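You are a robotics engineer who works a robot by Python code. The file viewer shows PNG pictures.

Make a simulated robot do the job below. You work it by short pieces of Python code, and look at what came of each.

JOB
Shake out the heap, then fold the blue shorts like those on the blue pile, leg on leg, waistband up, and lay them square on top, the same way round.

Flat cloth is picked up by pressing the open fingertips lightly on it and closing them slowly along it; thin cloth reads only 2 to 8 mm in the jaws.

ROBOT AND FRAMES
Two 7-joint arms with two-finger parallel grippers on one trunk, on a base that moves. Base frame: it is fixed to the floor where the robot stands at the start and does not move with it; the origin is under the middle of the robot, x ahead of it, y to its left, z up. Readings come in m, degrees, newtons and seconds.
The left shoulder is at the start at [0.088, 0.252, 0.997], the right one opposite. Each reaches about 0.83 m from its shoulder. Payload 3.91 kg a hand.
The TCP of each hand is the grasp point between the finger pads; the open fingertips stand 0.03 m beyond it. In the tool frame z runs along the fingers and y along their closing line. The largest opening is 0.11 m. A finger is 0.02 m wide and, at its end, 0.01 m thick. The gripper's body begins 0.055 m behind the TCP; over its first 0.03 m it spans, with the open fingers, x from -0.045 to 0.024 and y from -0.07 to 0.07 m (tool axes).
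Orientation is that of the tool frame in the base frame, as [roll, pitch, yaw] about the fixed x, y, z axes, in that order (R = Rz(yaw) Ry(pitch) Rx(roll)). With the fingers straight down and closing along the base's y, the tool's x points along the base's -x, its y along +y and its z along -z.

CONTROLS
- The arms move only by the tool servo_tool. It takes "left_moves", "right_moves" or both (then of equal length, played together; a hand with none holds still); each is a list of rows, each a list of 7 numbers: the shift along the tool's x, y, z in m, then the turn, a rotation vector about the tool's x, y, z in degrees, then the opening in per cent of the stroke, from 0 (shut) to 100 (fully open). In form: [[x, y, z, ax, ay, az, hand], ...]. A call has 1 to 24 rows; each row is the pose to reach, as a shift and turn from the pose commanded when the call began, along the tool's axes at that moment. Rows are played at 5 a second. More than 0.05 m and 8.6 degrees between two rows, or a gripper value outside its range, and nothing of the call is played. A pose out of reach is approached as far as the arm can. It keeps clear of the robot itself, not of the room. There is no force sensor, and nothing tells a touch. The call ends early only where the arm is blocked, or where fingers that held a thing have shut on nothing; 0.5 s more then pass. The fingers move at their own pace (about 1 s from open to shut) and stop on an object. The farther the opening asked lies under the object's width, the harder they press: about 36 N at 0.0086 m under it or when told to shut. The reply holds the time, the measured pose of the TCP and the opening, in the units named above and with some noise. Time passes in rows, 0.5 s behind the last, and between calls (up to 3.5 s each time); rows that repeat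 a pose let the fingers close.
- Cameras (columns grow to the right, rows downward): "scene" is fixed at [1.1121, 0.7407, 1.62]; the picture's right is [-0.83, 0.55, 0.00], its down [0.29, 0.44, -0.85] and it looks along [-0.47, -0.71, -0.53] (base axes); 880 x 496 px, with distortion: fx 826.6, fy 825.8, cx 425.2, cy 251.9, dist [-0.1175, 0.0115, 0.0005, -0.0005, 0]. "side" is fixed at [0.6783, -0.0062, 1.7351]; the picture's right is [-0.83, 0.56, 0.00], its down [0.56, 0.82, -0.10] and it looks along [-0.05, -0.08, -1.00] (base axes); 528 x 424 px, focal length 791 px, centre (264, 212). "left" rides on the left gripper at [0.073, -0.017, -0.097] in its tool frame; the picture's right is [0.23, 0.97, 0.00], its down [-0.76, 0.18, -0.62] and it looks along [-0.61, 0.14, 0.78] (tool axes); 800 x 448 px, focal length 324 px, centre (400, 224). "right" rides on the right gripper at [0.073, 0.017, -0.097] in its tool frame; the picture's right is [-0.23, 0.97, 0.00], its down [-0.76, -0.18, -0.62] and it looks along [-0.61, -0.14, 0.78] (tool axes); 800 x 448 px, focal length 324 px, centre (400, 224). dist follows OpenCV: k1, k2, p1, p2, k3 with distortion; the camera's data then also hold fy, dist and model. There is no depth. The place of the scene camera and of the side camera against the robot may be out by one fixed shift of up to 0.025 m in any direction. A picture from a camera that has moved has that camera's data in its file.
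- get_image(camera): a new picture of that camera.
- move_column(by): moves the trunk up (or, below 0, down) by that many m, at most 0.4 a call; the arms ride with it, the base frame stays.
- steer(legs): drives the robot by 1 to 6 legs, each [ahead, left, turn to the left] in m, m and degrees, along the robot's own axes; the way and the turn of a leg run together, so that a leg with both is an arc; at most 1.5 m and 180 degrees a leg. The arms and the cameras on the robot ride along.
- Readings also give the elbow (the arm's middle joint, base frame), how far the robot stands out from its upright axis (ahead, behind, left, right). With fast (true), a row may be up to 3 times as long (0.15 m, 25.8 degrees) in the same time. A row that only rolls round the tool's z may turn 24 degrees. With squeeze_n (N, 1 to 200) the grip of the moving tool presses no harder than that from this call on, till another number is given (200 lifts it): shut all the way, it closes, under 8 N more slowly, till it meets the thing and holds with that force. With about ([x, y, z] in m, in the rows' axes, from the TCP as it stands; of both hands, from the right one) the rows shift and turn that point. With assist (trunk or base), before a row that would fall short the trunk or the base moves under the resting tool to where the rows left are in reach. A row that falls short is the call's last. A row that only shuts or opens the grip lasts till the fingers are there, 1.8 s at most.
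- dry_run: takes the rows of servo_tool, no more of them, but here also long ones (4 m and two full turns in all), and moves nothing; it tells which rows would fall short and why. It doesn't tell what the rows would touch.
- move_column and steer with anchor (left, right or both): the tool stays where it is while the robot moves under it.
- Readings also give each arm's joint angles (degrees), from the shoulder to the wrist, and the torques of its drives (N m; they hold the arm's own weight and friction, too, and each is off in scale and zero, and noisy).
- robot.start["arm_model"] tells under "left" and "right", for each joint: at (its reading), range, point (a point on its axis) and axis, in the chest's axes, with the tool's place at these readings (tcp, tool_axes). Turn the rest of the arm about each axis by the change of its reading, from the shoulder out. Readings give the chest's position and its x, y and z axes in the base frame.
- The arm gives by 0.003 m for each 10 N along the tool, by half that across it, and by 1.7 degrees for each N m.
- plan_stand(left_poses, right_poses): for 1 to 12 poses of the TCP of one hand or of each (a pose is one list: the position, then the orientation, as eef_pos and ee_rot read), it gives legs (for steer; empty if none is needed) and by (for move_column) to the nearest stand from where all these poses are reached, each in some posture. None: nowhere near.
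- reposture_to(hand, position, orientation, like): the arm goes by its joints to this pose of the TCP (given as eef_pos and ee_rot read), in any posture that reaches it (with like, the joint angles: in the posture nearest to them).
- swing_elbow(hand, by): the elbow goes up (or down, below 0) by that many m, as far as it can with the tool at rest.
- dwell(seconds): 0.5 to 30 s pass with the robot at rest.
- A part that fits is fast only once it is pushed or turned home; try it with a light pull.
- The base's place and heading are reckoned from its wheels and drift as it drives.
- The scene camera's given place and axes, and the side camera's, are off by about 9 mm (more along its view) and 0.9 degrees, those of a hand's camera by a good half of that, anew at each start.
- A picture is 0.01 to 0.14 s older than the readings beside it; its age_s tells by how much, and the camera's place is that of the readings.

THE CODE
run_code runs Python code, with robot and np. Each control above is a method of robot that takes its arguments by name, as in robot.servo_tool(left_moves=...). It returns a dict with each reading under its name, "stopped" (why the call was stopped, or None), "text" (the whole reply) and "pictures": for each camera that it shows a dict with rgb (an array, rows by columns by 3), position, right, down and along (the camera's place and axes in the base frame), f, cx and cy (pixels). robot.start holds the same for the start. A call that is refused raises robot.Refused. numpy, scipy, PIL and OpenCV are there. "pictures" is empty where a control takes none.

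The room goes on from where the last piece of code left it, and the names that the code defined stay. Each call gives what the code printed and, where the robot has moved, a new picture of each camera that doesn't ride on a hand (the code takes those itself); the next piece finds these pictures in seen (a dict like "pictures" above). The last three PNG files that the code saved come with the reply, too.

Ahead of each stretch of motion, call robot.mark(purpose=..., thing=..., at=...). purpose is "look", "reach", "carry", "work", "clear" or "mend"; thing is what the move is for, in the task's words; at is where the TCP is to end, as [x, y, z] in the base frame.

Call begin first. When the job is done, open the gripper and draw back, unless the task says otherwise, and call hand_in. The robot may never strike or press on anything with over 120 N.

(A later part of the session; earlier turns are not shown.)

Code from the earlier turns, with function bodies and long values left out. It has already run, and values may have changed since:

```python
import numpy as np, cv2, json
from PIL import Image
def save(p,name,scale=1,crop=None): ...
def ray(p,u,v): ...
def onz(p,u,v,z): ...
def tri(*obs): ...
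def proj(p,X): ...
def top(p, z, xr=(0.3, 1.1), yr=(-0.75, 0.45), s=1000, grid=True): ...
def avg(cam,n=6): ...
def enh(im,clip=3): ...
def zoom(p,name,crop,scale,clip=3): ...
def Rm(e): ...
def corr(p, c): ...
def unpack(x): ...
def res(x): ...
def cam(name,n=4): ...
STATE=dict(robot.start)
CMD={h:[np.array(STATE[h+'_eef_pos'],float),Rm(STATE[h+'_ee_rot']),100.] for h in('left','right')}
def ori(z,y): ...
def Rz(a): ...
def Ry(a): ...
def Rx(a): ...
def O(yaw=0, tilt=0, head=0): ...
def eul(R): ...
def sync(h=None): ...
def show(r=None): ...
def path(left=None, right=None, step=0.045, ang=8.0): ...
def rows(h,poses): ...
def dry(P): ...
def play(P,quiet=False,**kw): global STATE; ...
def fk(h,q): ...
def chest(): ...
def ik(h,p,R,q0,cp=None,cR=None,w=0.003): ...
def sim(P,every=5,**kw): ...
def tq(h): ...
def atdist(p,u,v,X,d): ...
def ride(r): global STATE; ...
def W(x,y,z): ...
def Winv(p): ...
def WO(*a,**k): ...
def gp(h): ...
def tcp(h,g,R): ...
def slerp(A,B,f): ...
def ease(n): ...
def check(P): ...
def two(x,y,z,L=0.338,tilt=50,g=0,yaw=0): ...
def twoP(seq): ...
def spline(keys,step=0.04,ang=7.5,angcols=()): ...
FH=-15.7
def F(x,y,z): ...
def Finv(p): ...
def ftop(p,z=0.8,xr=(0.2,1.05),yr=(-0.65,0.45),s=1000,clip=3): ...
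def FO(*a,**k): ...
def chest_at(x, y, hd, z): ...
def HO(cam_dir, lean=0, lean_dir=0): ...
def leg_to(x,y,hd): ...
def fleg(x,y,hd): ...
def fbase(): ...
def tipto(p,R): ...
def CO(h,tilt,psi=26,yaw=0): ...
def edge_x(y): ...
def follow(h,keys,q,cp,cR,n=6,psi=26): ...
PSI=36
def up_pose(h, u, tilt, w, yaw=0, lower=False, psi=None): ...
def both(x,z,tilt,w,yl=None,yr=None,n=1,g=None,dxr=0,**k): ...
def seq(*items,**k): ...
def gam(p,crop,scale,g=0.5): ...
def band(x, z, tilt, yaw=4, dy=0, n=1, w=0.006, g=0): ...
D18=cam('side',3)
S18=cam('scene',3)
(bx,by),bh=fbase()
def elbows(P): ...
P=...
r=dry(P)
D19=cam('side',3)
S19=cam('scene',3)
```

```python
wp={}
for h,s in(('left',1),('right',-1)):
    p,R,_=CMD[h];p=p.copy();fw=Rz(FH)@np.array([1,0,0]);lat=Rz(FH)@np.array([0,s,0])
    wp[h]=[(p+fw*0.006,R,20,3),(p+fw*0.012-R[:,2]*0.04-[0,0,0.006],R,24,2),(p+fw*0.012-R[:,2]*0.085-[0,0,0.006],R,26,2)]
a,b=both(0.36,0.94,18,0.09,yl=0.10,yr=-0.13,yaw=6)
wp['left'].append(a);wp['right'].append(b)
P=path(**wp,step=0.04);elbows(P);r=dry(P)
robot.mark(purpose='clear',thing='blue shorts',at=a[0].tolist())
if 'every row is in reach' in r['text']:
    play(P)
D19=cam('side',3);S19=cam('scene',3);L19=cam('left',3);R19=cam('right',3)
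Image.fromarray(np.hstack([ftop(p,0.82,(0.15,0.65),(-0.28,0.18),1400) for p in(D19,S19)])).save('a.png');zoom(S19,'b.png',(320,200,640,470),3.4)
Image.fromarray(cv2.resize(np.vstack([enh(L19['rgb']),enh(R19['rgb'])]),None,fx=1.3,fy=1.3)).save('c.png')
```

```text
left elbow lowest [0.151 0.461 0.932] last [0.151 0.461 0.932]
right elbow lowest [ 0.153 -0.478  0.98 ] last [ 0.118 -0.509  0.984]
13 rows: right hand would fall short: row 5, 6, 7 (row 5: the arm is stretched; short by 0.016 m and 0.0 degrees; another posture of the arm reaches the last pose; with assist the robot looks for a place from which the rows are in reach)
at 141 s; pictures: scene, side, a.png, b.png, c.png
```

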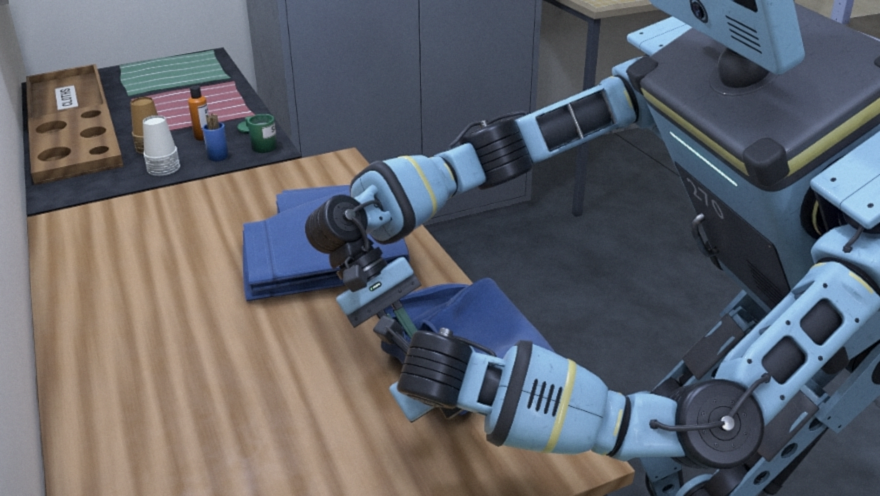

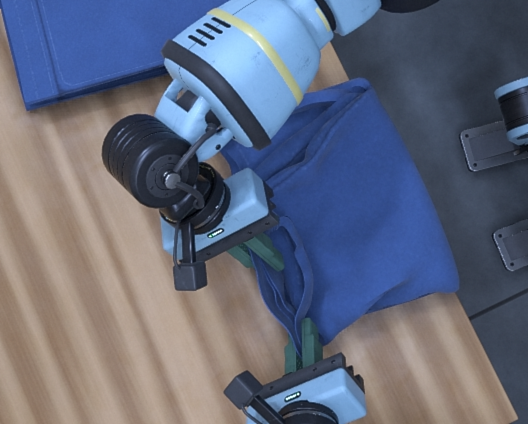

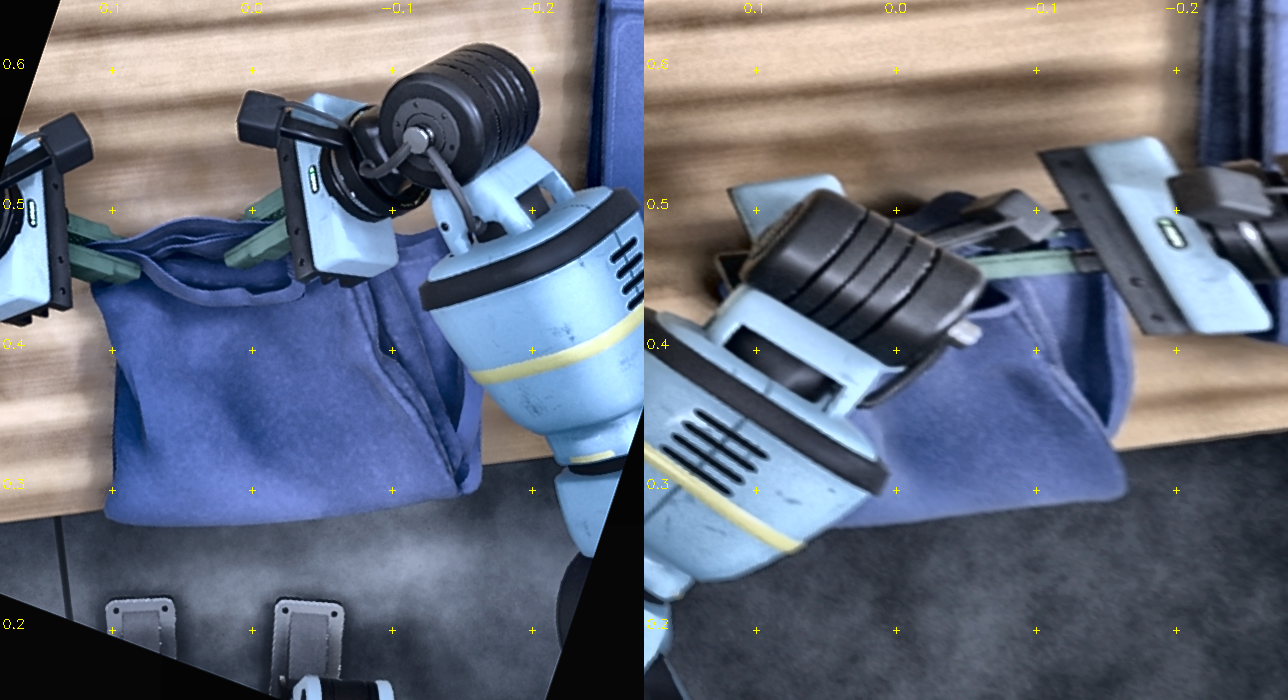

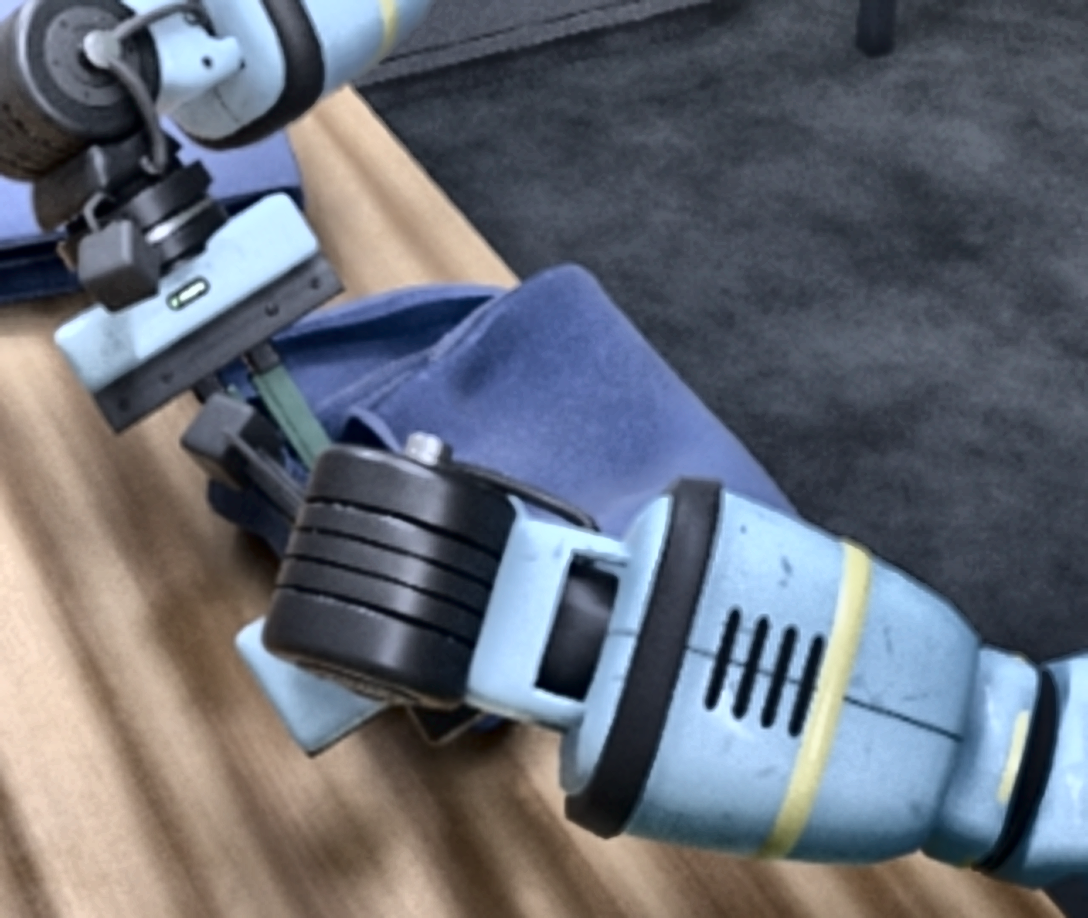

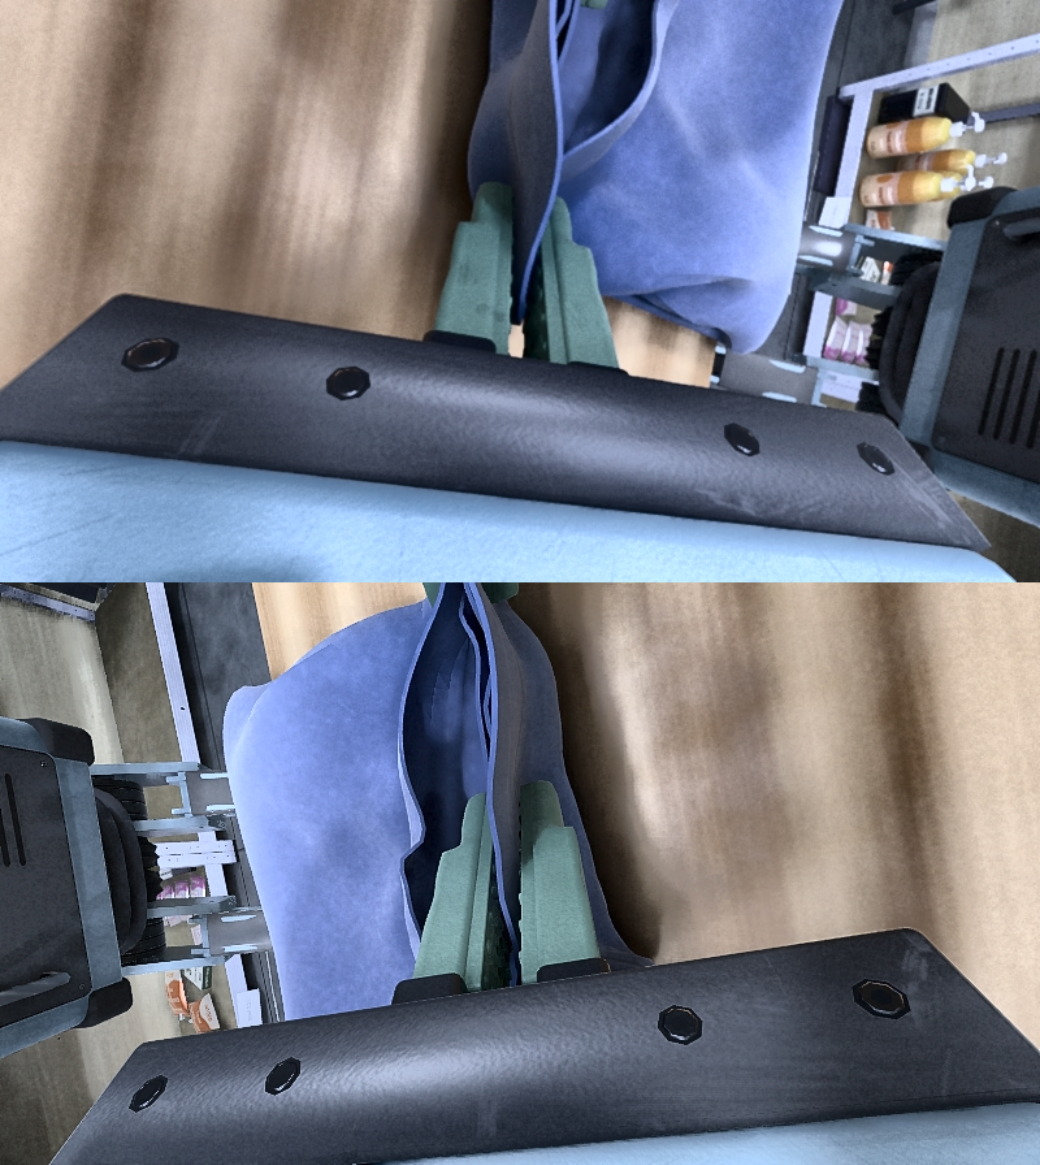

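```python
wp={}
for h,s in(('left',1),('right',-1)):
    p,R,_=CMD[h];t=p+R[:,2]*0.03;fw=Rz(FH)@np.array([1,0,0]);z=R[:,2]
    R2,R3=CO(h,-17,PSI,6),CO(h,-10,PSI,6)
    wp[h]=[(p+fw*0.004,R,20,3),(t+fw*0.008-z*0.04-[0,0,0.004]-R2[:,2]*0.03,R2,24,2),(t+fw*0.006-z*0.085-R3[:,2]*0.03,R3,26,2)]
a,b=both(0.40,0.95,12,0.09,yl=0.11,yr=-0.13,yaw=6)
wp['left'].append(a);wp['right'].append(b)
P=path(**wp,step=0.04);elbows(P);r=dry(P)
robot.mark(purpose='clear',thing='blue shorts',at=a[0].tolist())
if 'every row is in reach' in r['text']:
    play(P)
    D19=cam('side',3);S19=cam('scene',3);L19=cam('left',3);R19=cam('right',3)
    Image.fromarray(np.hstack([ftop(p,0.82,(0.15,0.65),(-0.28,0.18),1400) for p in(D19,S19)])).save('a.png');zoom(S19,'b.png',(320,200,640,470),3.4)
    Image.fromarray(cv2.resize(np.vstack([enh(L19['rgb']),enh(R19['rgb'])]),None,fx=1.3,fy=1.3)).save('c.png')
```

```text
left elbow lowest [0.171 0.453 0.949] last [0.171 0.453 0.949]
right elbow lowest [ 0.181 -0.456  0.992] last [ 0.152 -0.486  0.993]
12 rows: every row is in reach
t 144.3 stopped None base [0.0616, 0.1227, -17.4] chest [0.1122, 0.1052, 1.1054]
  left [0.5534, 0.1074, 0.9646] [-165.3, -35.0, -108.1] w 0.0904 err [-0.0001  0.0001  0.0002] q [81.3, 41.1, -38.0, 123.0, -102.5, 86.4, -21.8]
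  right [0.4814, -0.1587, 0.965] [165.1, -35.1, 88.9] w 0.0897 err [-0.0012 -0.0002  0.0006] q [91.0, 48.0, -49.4, 115.0, -86.5, 78.8, -41.6]
at 144 s; pictures: scene, side, a.png, b.png, c.png
```

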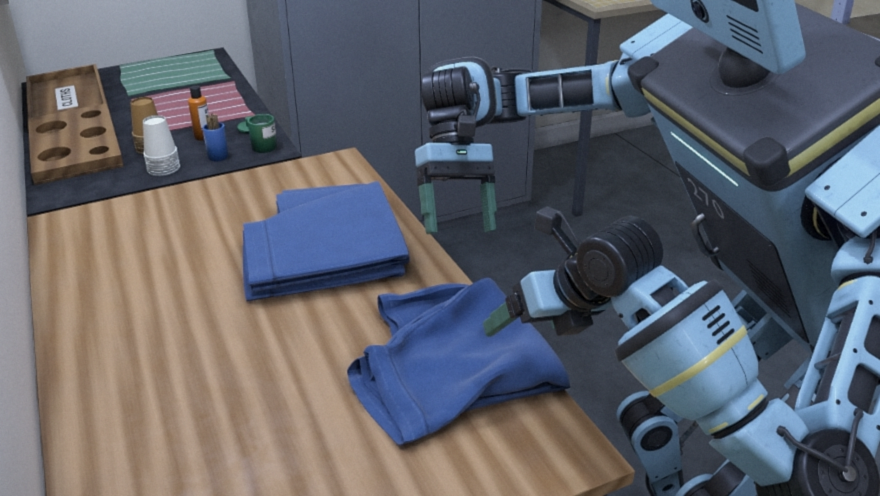

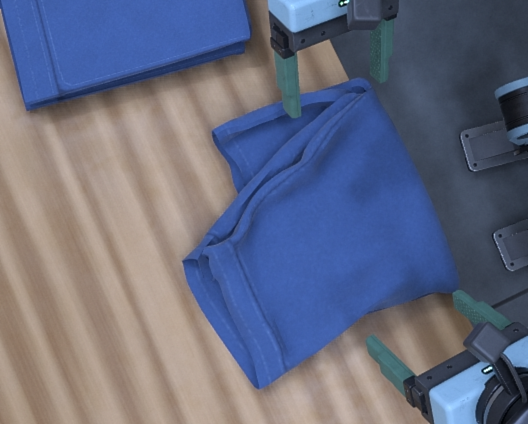

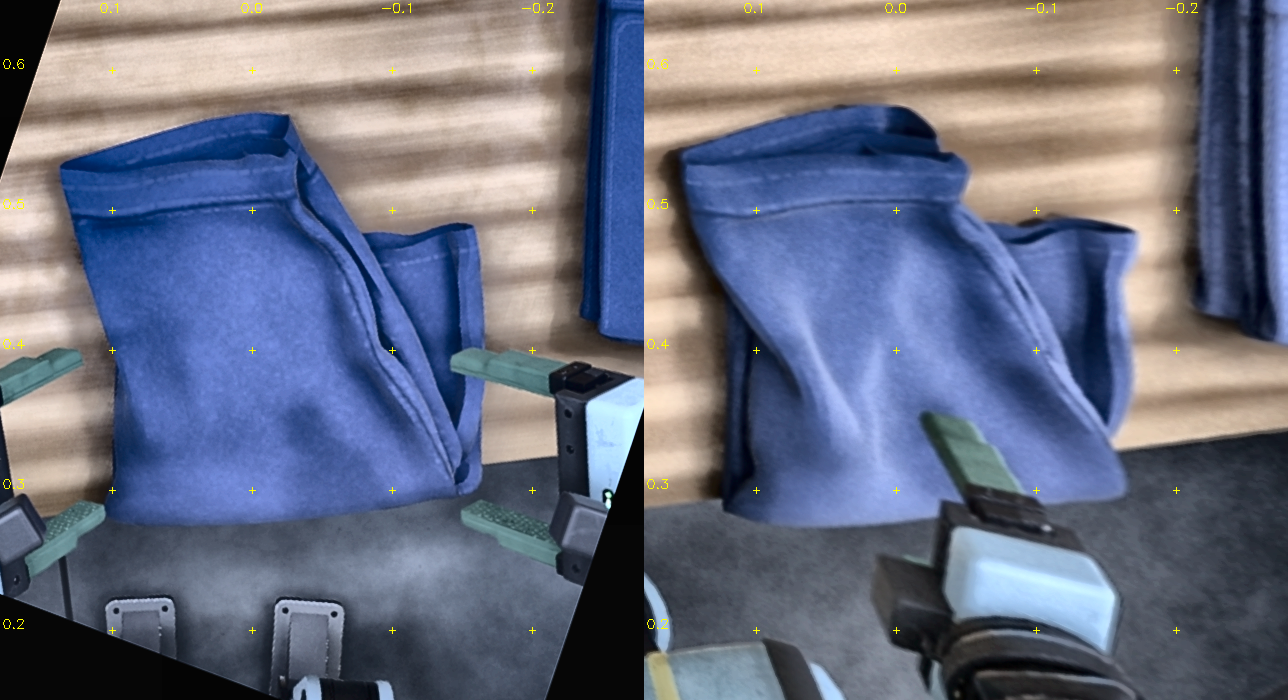

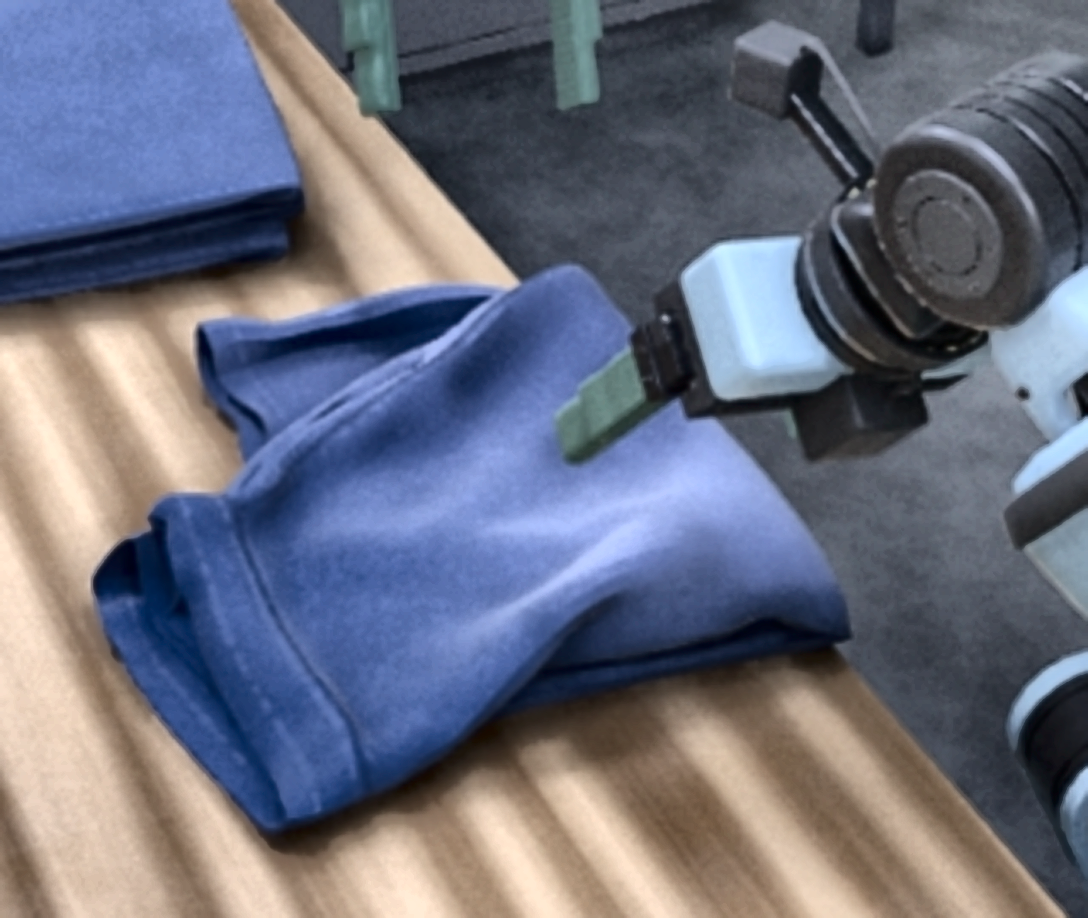

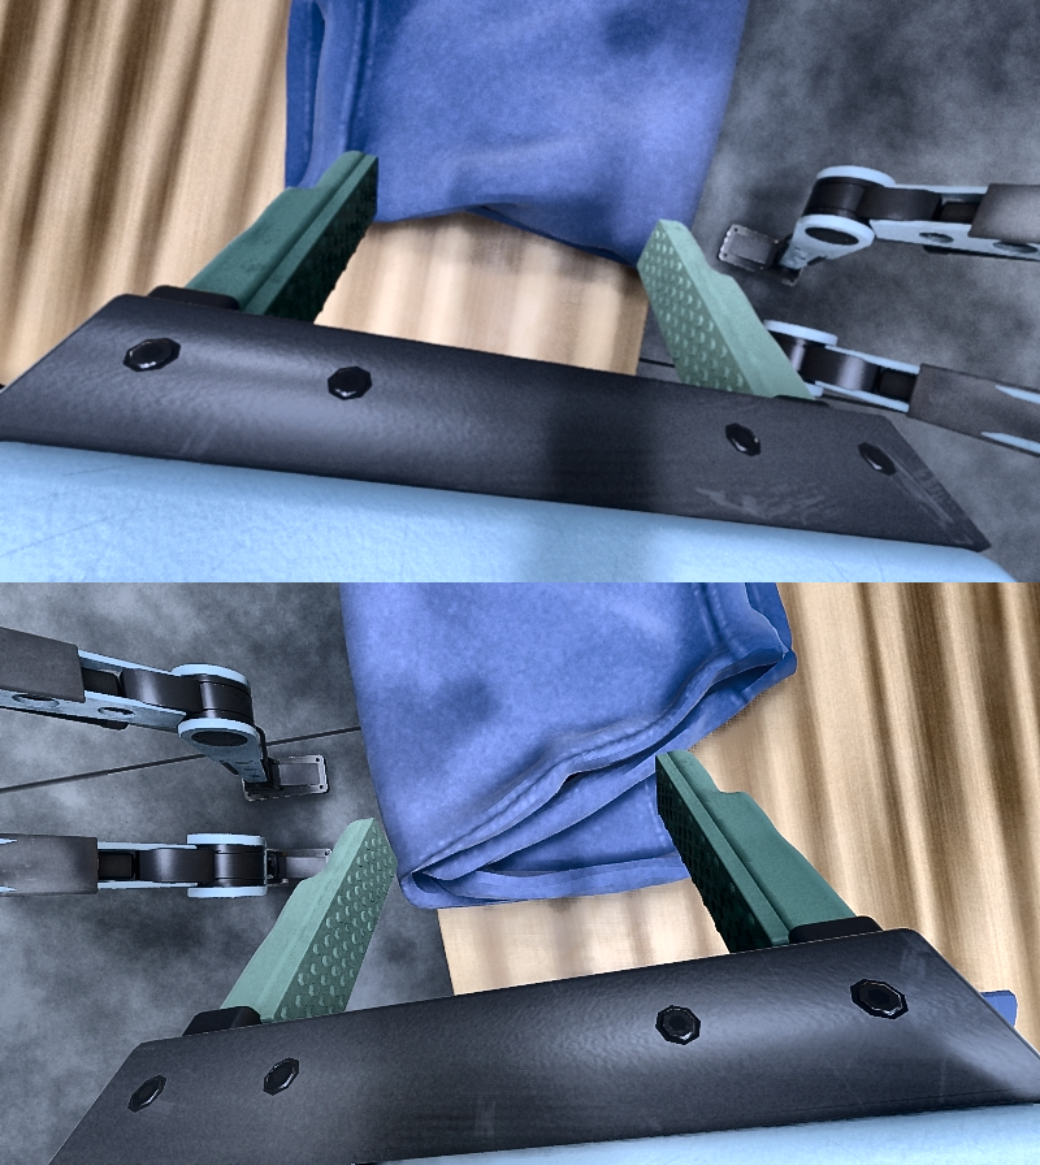

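```python
robot.mark(purpose='reach',thing='folded blue shorts, fold edge',at=F(0.33,-0.02,0.81).tolist())
r=ride(robot.steer(legs=[fleg(-0.24,-0.065,5)]));print(fbase())
YL,YR=0.047,-0.092
P=seq(both(0.335,0.885,22,0.11,yl=YL+0.012,yr=YR-0.012,yaw=5,dxr=0.012));elbows(P);r=dry(P)
if 'every row is in reach' in r['text']:
    play(P)
L20=cam('left',3);R20=cam('right',3);D20=cam('side',3);S20=cam('scene',3)
Image.fromarray(cv2.resize(np.vstack([enh(L20['rgb']),enh(R20['rgb'])]),None,fx=1.3,fy=1.3)).save('a.png')
Image.fromarray(np.hstack([ftop(p,0.797,(0.2,0.6),(-0.22,0.2),1000) for p in(L20,R20,D20)])).save('b.png')
```

```text
t 146.0 stopped None base [-0.0651, 0.0852, -9.9] chest [-0.0136, 0.0753, 1.1055]
  left [0.4238, 0.1307, 0.9648] [-165.4, -35.1, -101.3] w 0.0904 err [0. 0. 0.] q [81.3, 41.1, -38.0, 122.9, -102.3, 86.4, -22.0]
  right [0.3852, -0.1416, 0.965] [165.4, -35.1, 95.9] w 0.0897 err [0. 0. 0.] q [91.1, 47.9, -49.4, 114.7, -86.3, 79.0, -41.7]
(array([-0.24 , -0.066]), 5.8)
left elbow lowest [0.008 0.383 0.914] last [0.008 0.383 0.914]
right elbow lowest [ 0.09  -0.501  0.953] last [ 0.09  -0.501  0.953]
3 rows: every row is in reach
t 147.0 stopped None base [-0.0654, 0.085, -9.9] chest [-0.0134, 0.0753, 1.1055]
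  left [0.4669, 0.079, 0.8864] [-153.5, -33.0, -116.0] w 0.11 err [ 0.0002  0.0004 -0.0005] q [76.5, 34.5, -45.7, 111.9, -114.6, 73.8, -40.9]
  right [0.4277, -0.1162, 0.8866] [153.3, -33.0, 94.7] w 0.1097 err [ 0.0001 -0.     -0.0003] q [82.7, 43.9, -55.0, 114.4, -109.6, 65.0, -37.6]
at 147 s; pictures: scene, side, a.png, b.png
```

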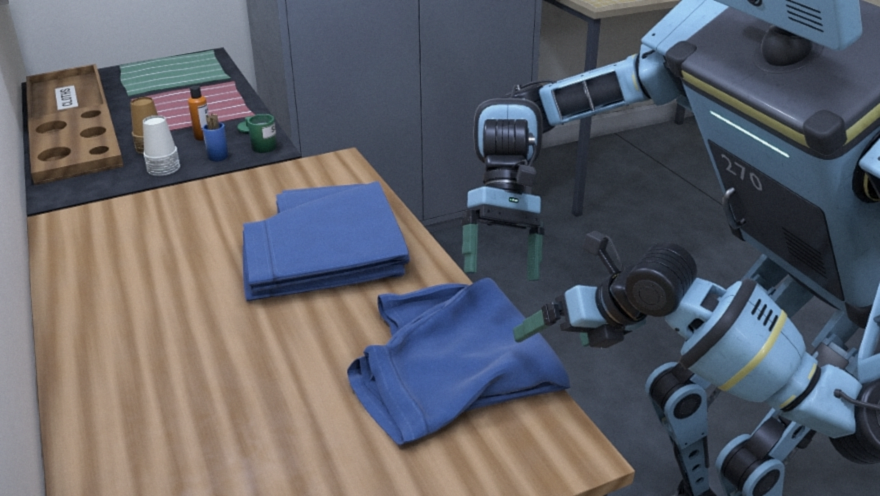

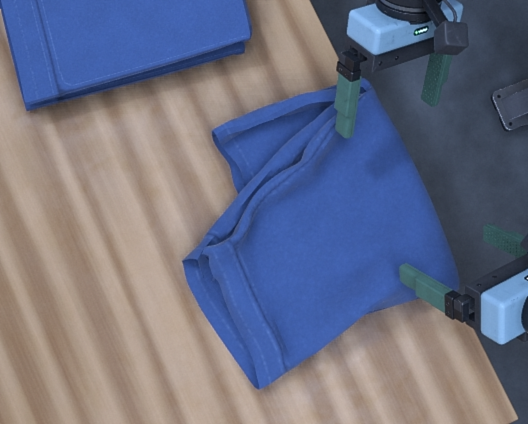

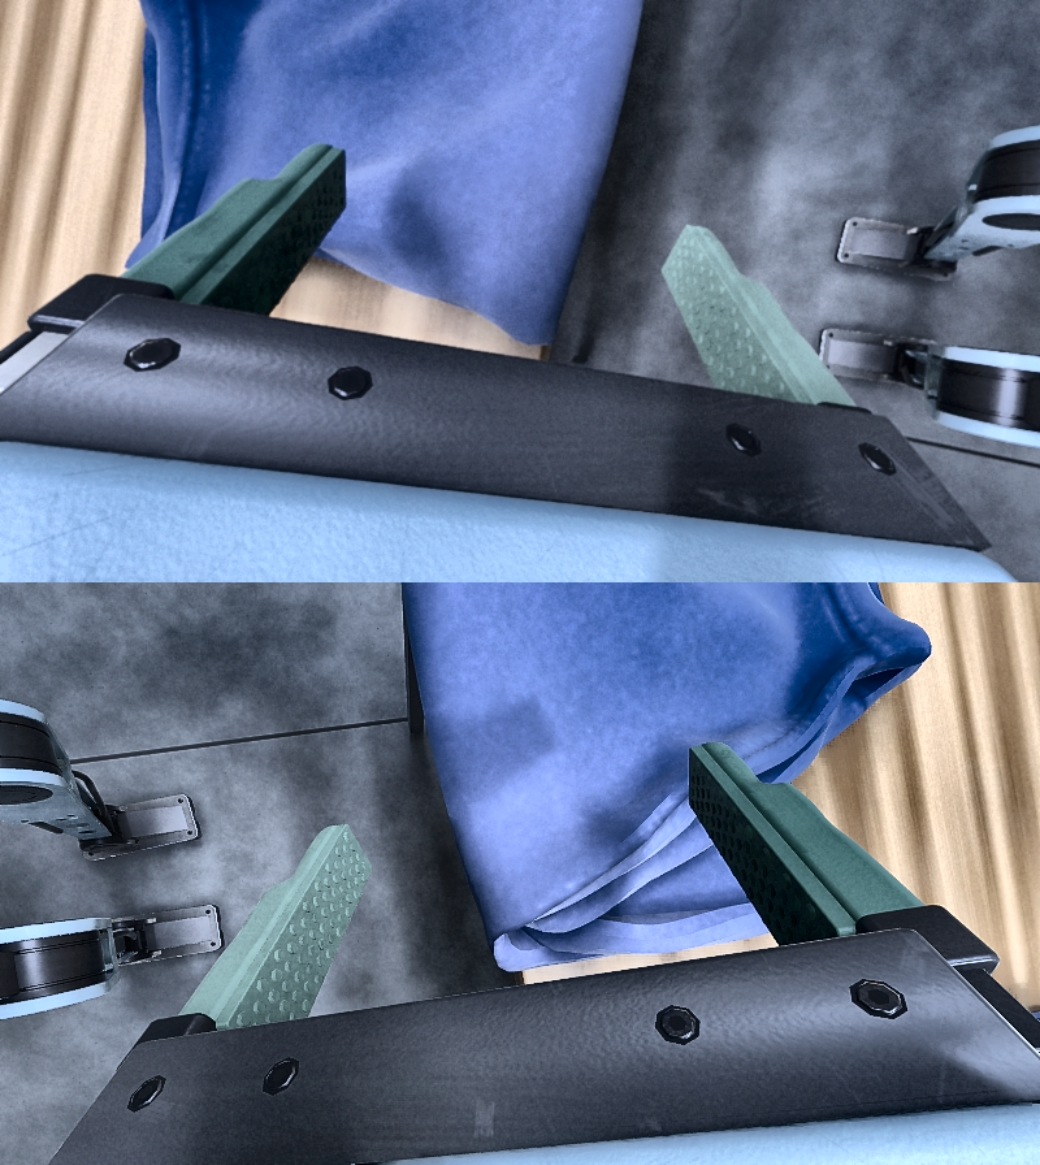

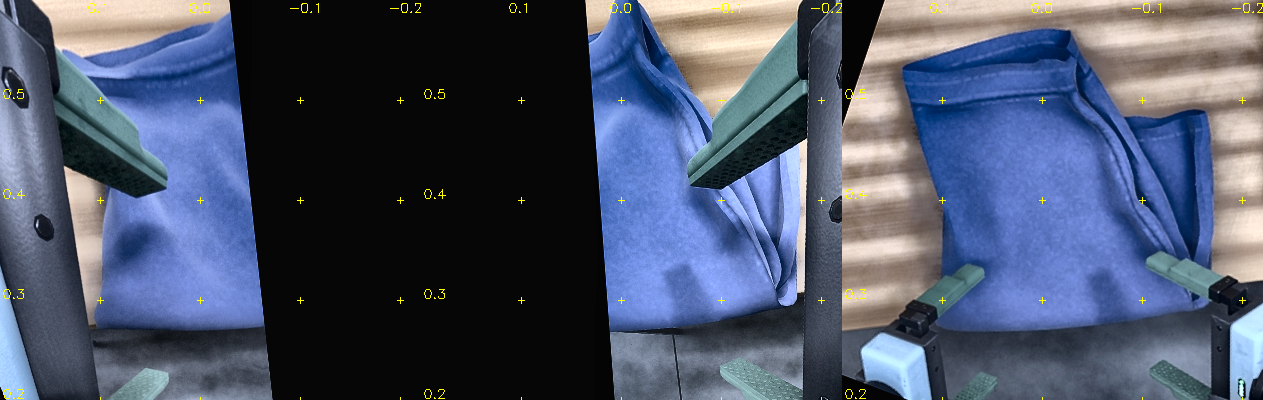

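```python
YL,YR=0.047,-0.087
P=seq(both(0.342,0.84,22,0.11,yaw=5,dxr=0.013,n=2),both(0.345,0.8115,22,0.11,yaw=5,dxr=0.013,n=2));r=dry(P)
if 'every row is in reach' in r['text']:
    play(P)
    ez=[STATE[h+'_eef_pos'][2]-CMD[h][0][2] for h in('left','right')];print(ez)
    a,b=both(0.302,0.8105,38,0.11,yaw=5,dxr=0.013,n=5)
    a[0]=a[0]+[0,0,np.clip(ez[0]-0.0035,-0.004,0.004)];b[0]=b[0]+[0,0,np.clip(ez[1]-0.0035,-0.004,0.004)]
    robot.mark(purpose='work',thing='folded blue shorts, draw the fold over the edge',at=a[0].tolist())
    P=seq((a,b));r=dry(P)
    if 'every row is in reach' in r['text']: play(P)
L20=cam('left',3);R20=cam('right',3);D20=cam('side',3);S20=cam('scene',3)
Image.fromarray(cv2.resize(np.vstack([enh(L20['rgb']),enh(R20['rgb'])]),None,fx=1.3,fy=1.3)).save('a.png')
Image.fromarray(np.hstack([ftop(p,0.815,(0.15,0.65),(-0.28,0.18),1400) for p in(D20,S20)])).save('b.png')
```

```text
4 rows: every row is in reach
t 148.2 stopped None base [-0.0655, 0.085, -9.9] chest [-0.0137, 0.0753, 1.1056]
  left [0.4731, 0.0641, 0.8147] [-153.1, -33.1, -116.1] w 0.11 err [ 0.     -0.0003  0.0013] q [71.0, 32.1, -49.4, 105.5, -119.9, 65.8, -45.9]
  right [0.4429, -0.1025, 0.8136] [153.3, -32.9, 94.9] w 0.1097 err [0.0001 0.0003 0.0002] q [77.1, 39.7, -58.6, 107.0, -115.4, 58.2, -42.2]
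[np.float64(0.0013001377802371872), np.float64(0.0002001377802371973)]
5 rows: every row is in reach
t 149.7 stopped None base [-0.0655, 0.085, -9.9] chest [-0.0137, 0.0753, 1.1055]
  left [0.4349, 0.0755, 0.7959] [-134.9, -27.5, -125.3] w 0.11 err [ 0.0014 -0.0002  0.0023] q [58.8, 37.6, -50.1, 118.2, -140.6, 53.1, -44.0]
  right [0.4031, -0.0911, 0.7938] [135.4, -27.5, 103.8] w 0.11 err [-0.0001  0.0004  0.0013] q [65.2, 43.8, -58.9, 119.4, -141.7, 48.1, -35.4]
at 150 s; pictures: scene, side, a.png, b.png
```

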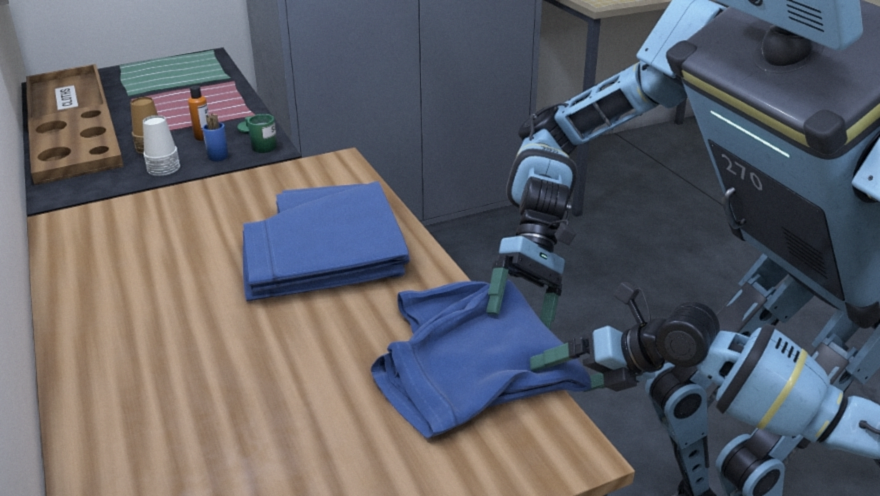

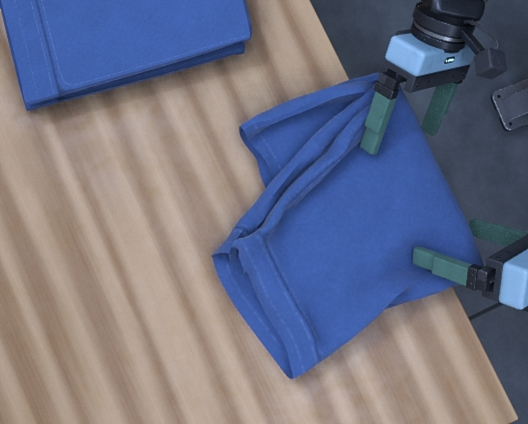

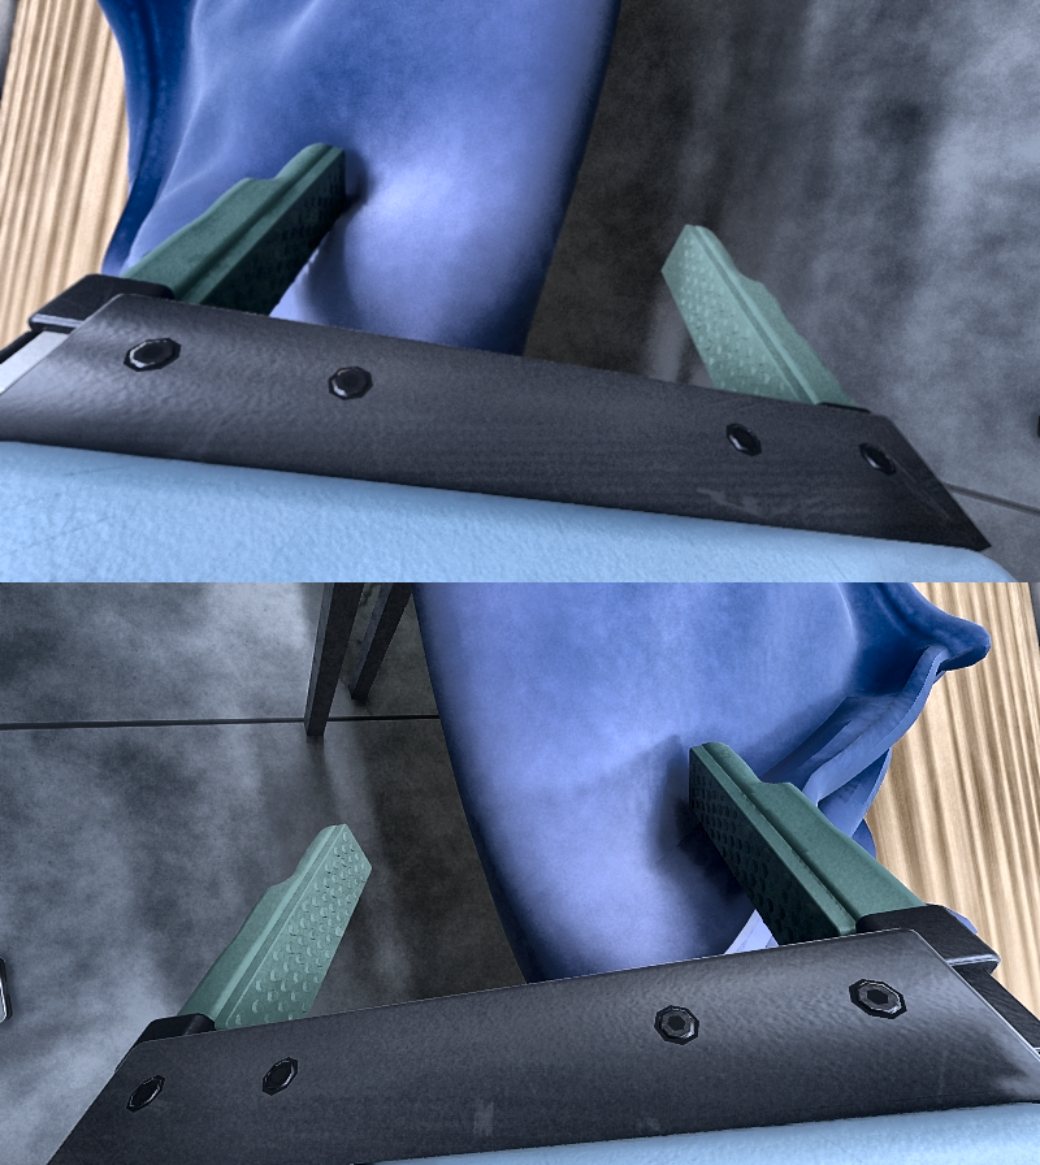

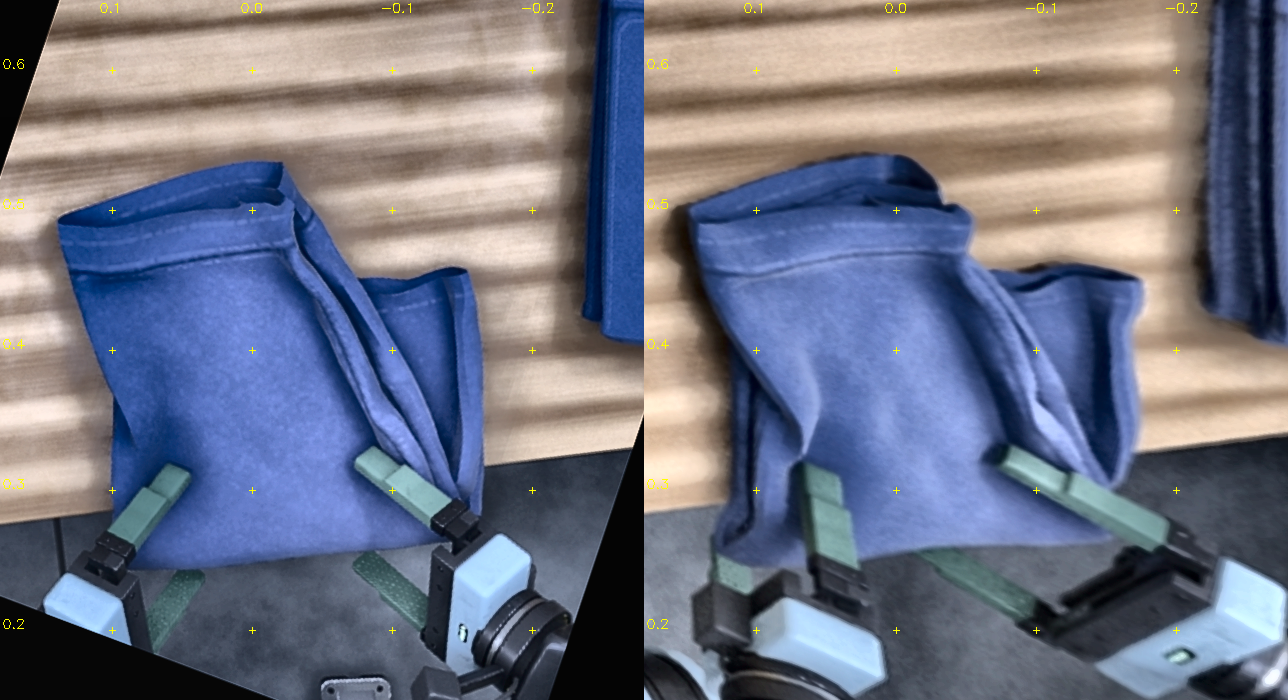

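```python
robot.mark(purpose='reach',thing='folded blue shorts, fold edge',at=F(0.26,-0.02,0.83).tolist())
k=dict(yaw=5,dxr=0.015)
P=seq(both(0.301,0.812,53,0.075,n=3,**k),both(0.298,0.814,54,0.05,n=2,**k),both(0.291,0.819,54,0.032,n=2,**k),both(0.288,0.825,54,0.013,n=2,g=0,**k),both(0.288,0.825,54,0.013,n=1,g=0,**k));r=dry(P)
if 'every row is in reach' in r['text']:
    play(P)
L21=cam('left',3);R21=cam('right',3);D21=cam('side',3);S21=cam('scene',3)
Image.fromarray(cv2.resize(np.vstack([enh(L21['rgb']),enh(R21['rgb'])]),None,fx=1.3,fy=1.3)).save('a.png')
Image.fromarray(np.hstack([ftop(p,0.82,(0.15,0.65),(-0.28,0.18),1400) for p in(D21,S21)])).save('b.png')
print([Finv(CMD[h][0]+CMD[h][1][:,2]*0.03).round(4) for h in CMD])
```

```text
10 rows: every row is in reach
t 152.7 stopped None base [-0.0655, 0.085, -9.9] chest [-0.0133, 0.0753, 1.1053]
  left [0.4541, 0.0729, 0.8339] [-120.7, -20.3, -131.2] w 0.0097 err [-0.0001 -0.0001 -0.0001] q [57.5, 37.4, -47.9, 120.9, -151.6, 47.5, -46.2]
  right [0.4262, -0.0943, 0.8335] [120.4, -20.2, 109.6] w 0.0169 err [ 0.0004  0.0004 -0.0005] q [63.6, 43.2, -56.2, 121.6, -156.0, 43.8, -35.2]
[array([0.2842, 0.0467, 0.8197]), array([ 0.2992, -0.0873,  0.8197])]
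at 153 s; pictures: scene, side, a.png, b.png
```

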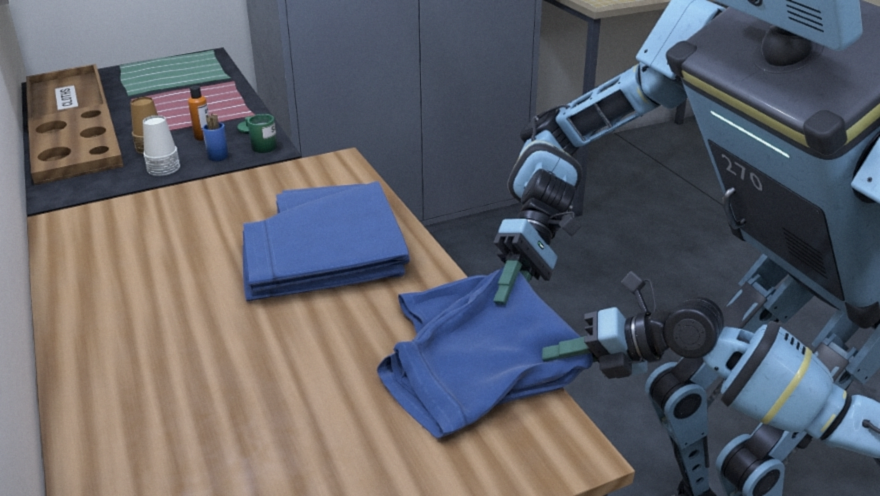

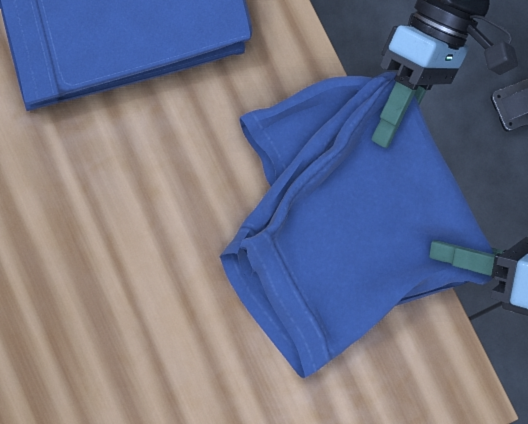

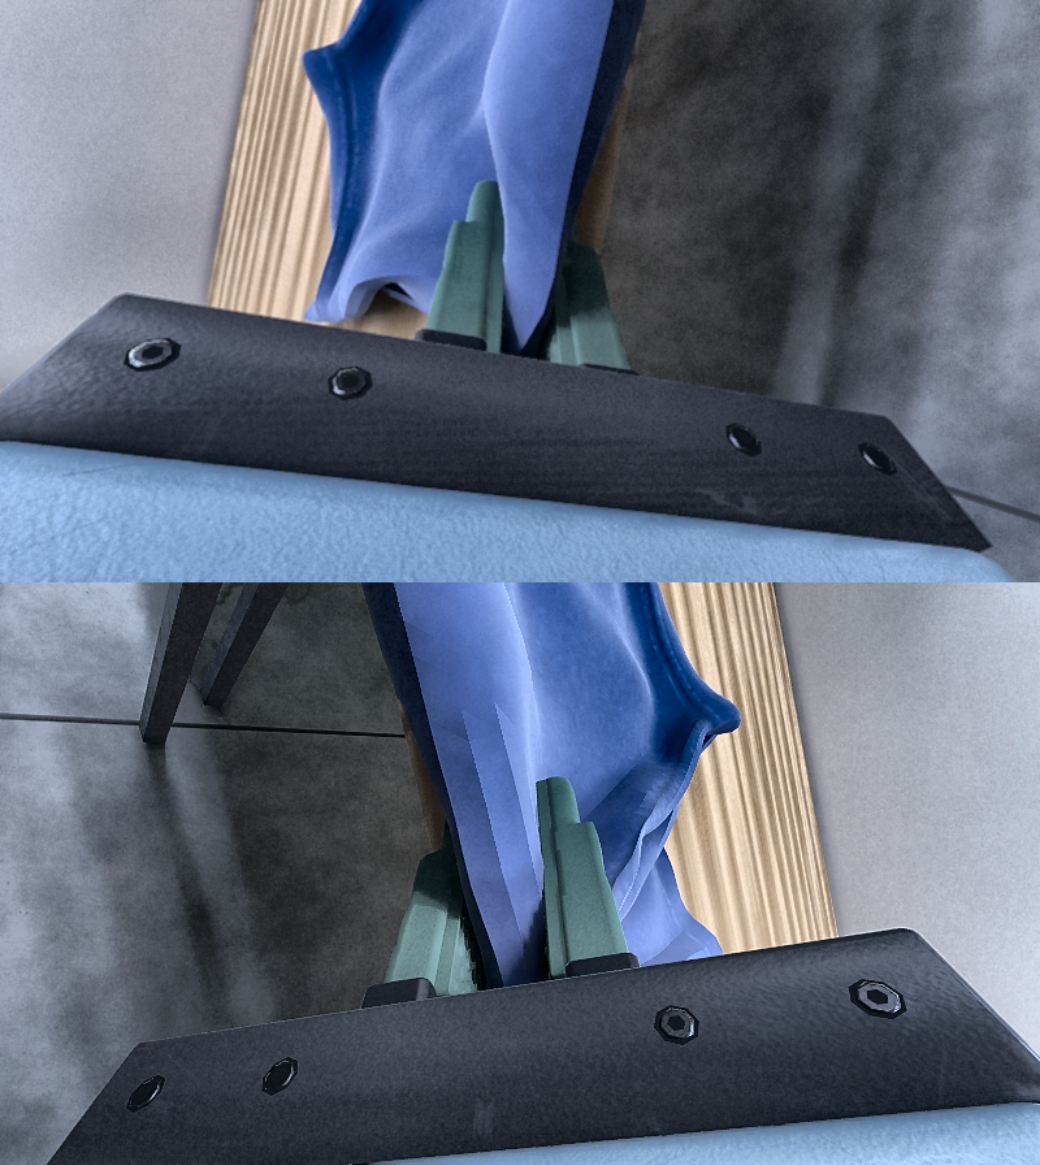

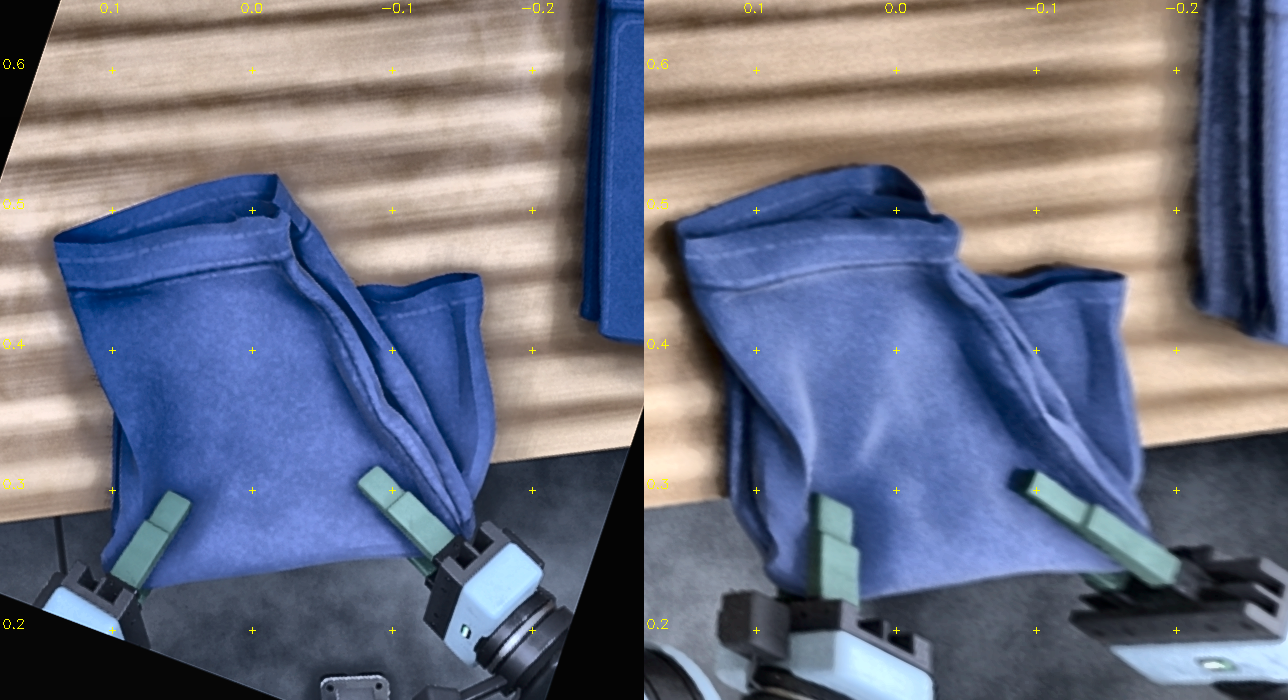

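```python
TIP0={h:Finv(CMD[h][0]+CMD[h][1][:,2]*0.03) for h in CMD};MID0=(TIP0['left']+TIP0['right'])/2
def pack(x,y,z,tilt,dyaw=0,n=1,g=0):
    out=[]
    for h in('left','right'):
        R=CO(h,tilt,PSI,5+dyaw);t=np.array([x,y,z])+Rz(dyaw)@(TIP0[h]-MID0);out.append([F(*t)-R[:,2]*0.03,R,g,n])
    return out
P=seq(pack(0.305,-0.018,0.88,50),pack(0.355,-0.012,0.98,38),pack(0.41,-0.006,1.05,30),pack(0.42,-0.005,1.10,28),step=0.03);elbows(P);r=dry(P)
robot.mark(purpose='carry',thing='folded blue shorts, onto the blue pile',at=F(0.44,-0.365,0.87).tolist())
if 'every row is in reach' in r['text']:
    play(P)
S22=cam('scene',2);zoom(S22,'a.png',(300,60,640,440),2.6)
```

```text
left elbow lowest [-0.057  0.39   0.866] last [0.114 0.31  1.063]
right elbow lowest [ 0.044 -0.504  0.899] last [ 0.179 -0.39   1.08 ]
13 rows: every row is in reach
t 155.8 stopped None base [-0.0655, 0.085, -9.9] chest [-0.0131, 0.0752, 1.105]
  left [0.5901, 0.0514, 1.121] [-146.5, -31.3, -119.8] w 0.0095 err [ 0.0001 -0.0001 -0.0004] q [110.6, 19.1, -40.9, 77.0, -105.1, 87.3, -52.3]
  right [0.5623, -0.1167, 1.1204] [146.8, -31.4, 98.1] w 0.0162 err [ 0.0007 -0.0005 -0.001 ] q [114.4, 23.8, -49.1, 77.6, -99.0, 82.0, -50.0]
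at 156 s; pictures: scene, side, a.png
```

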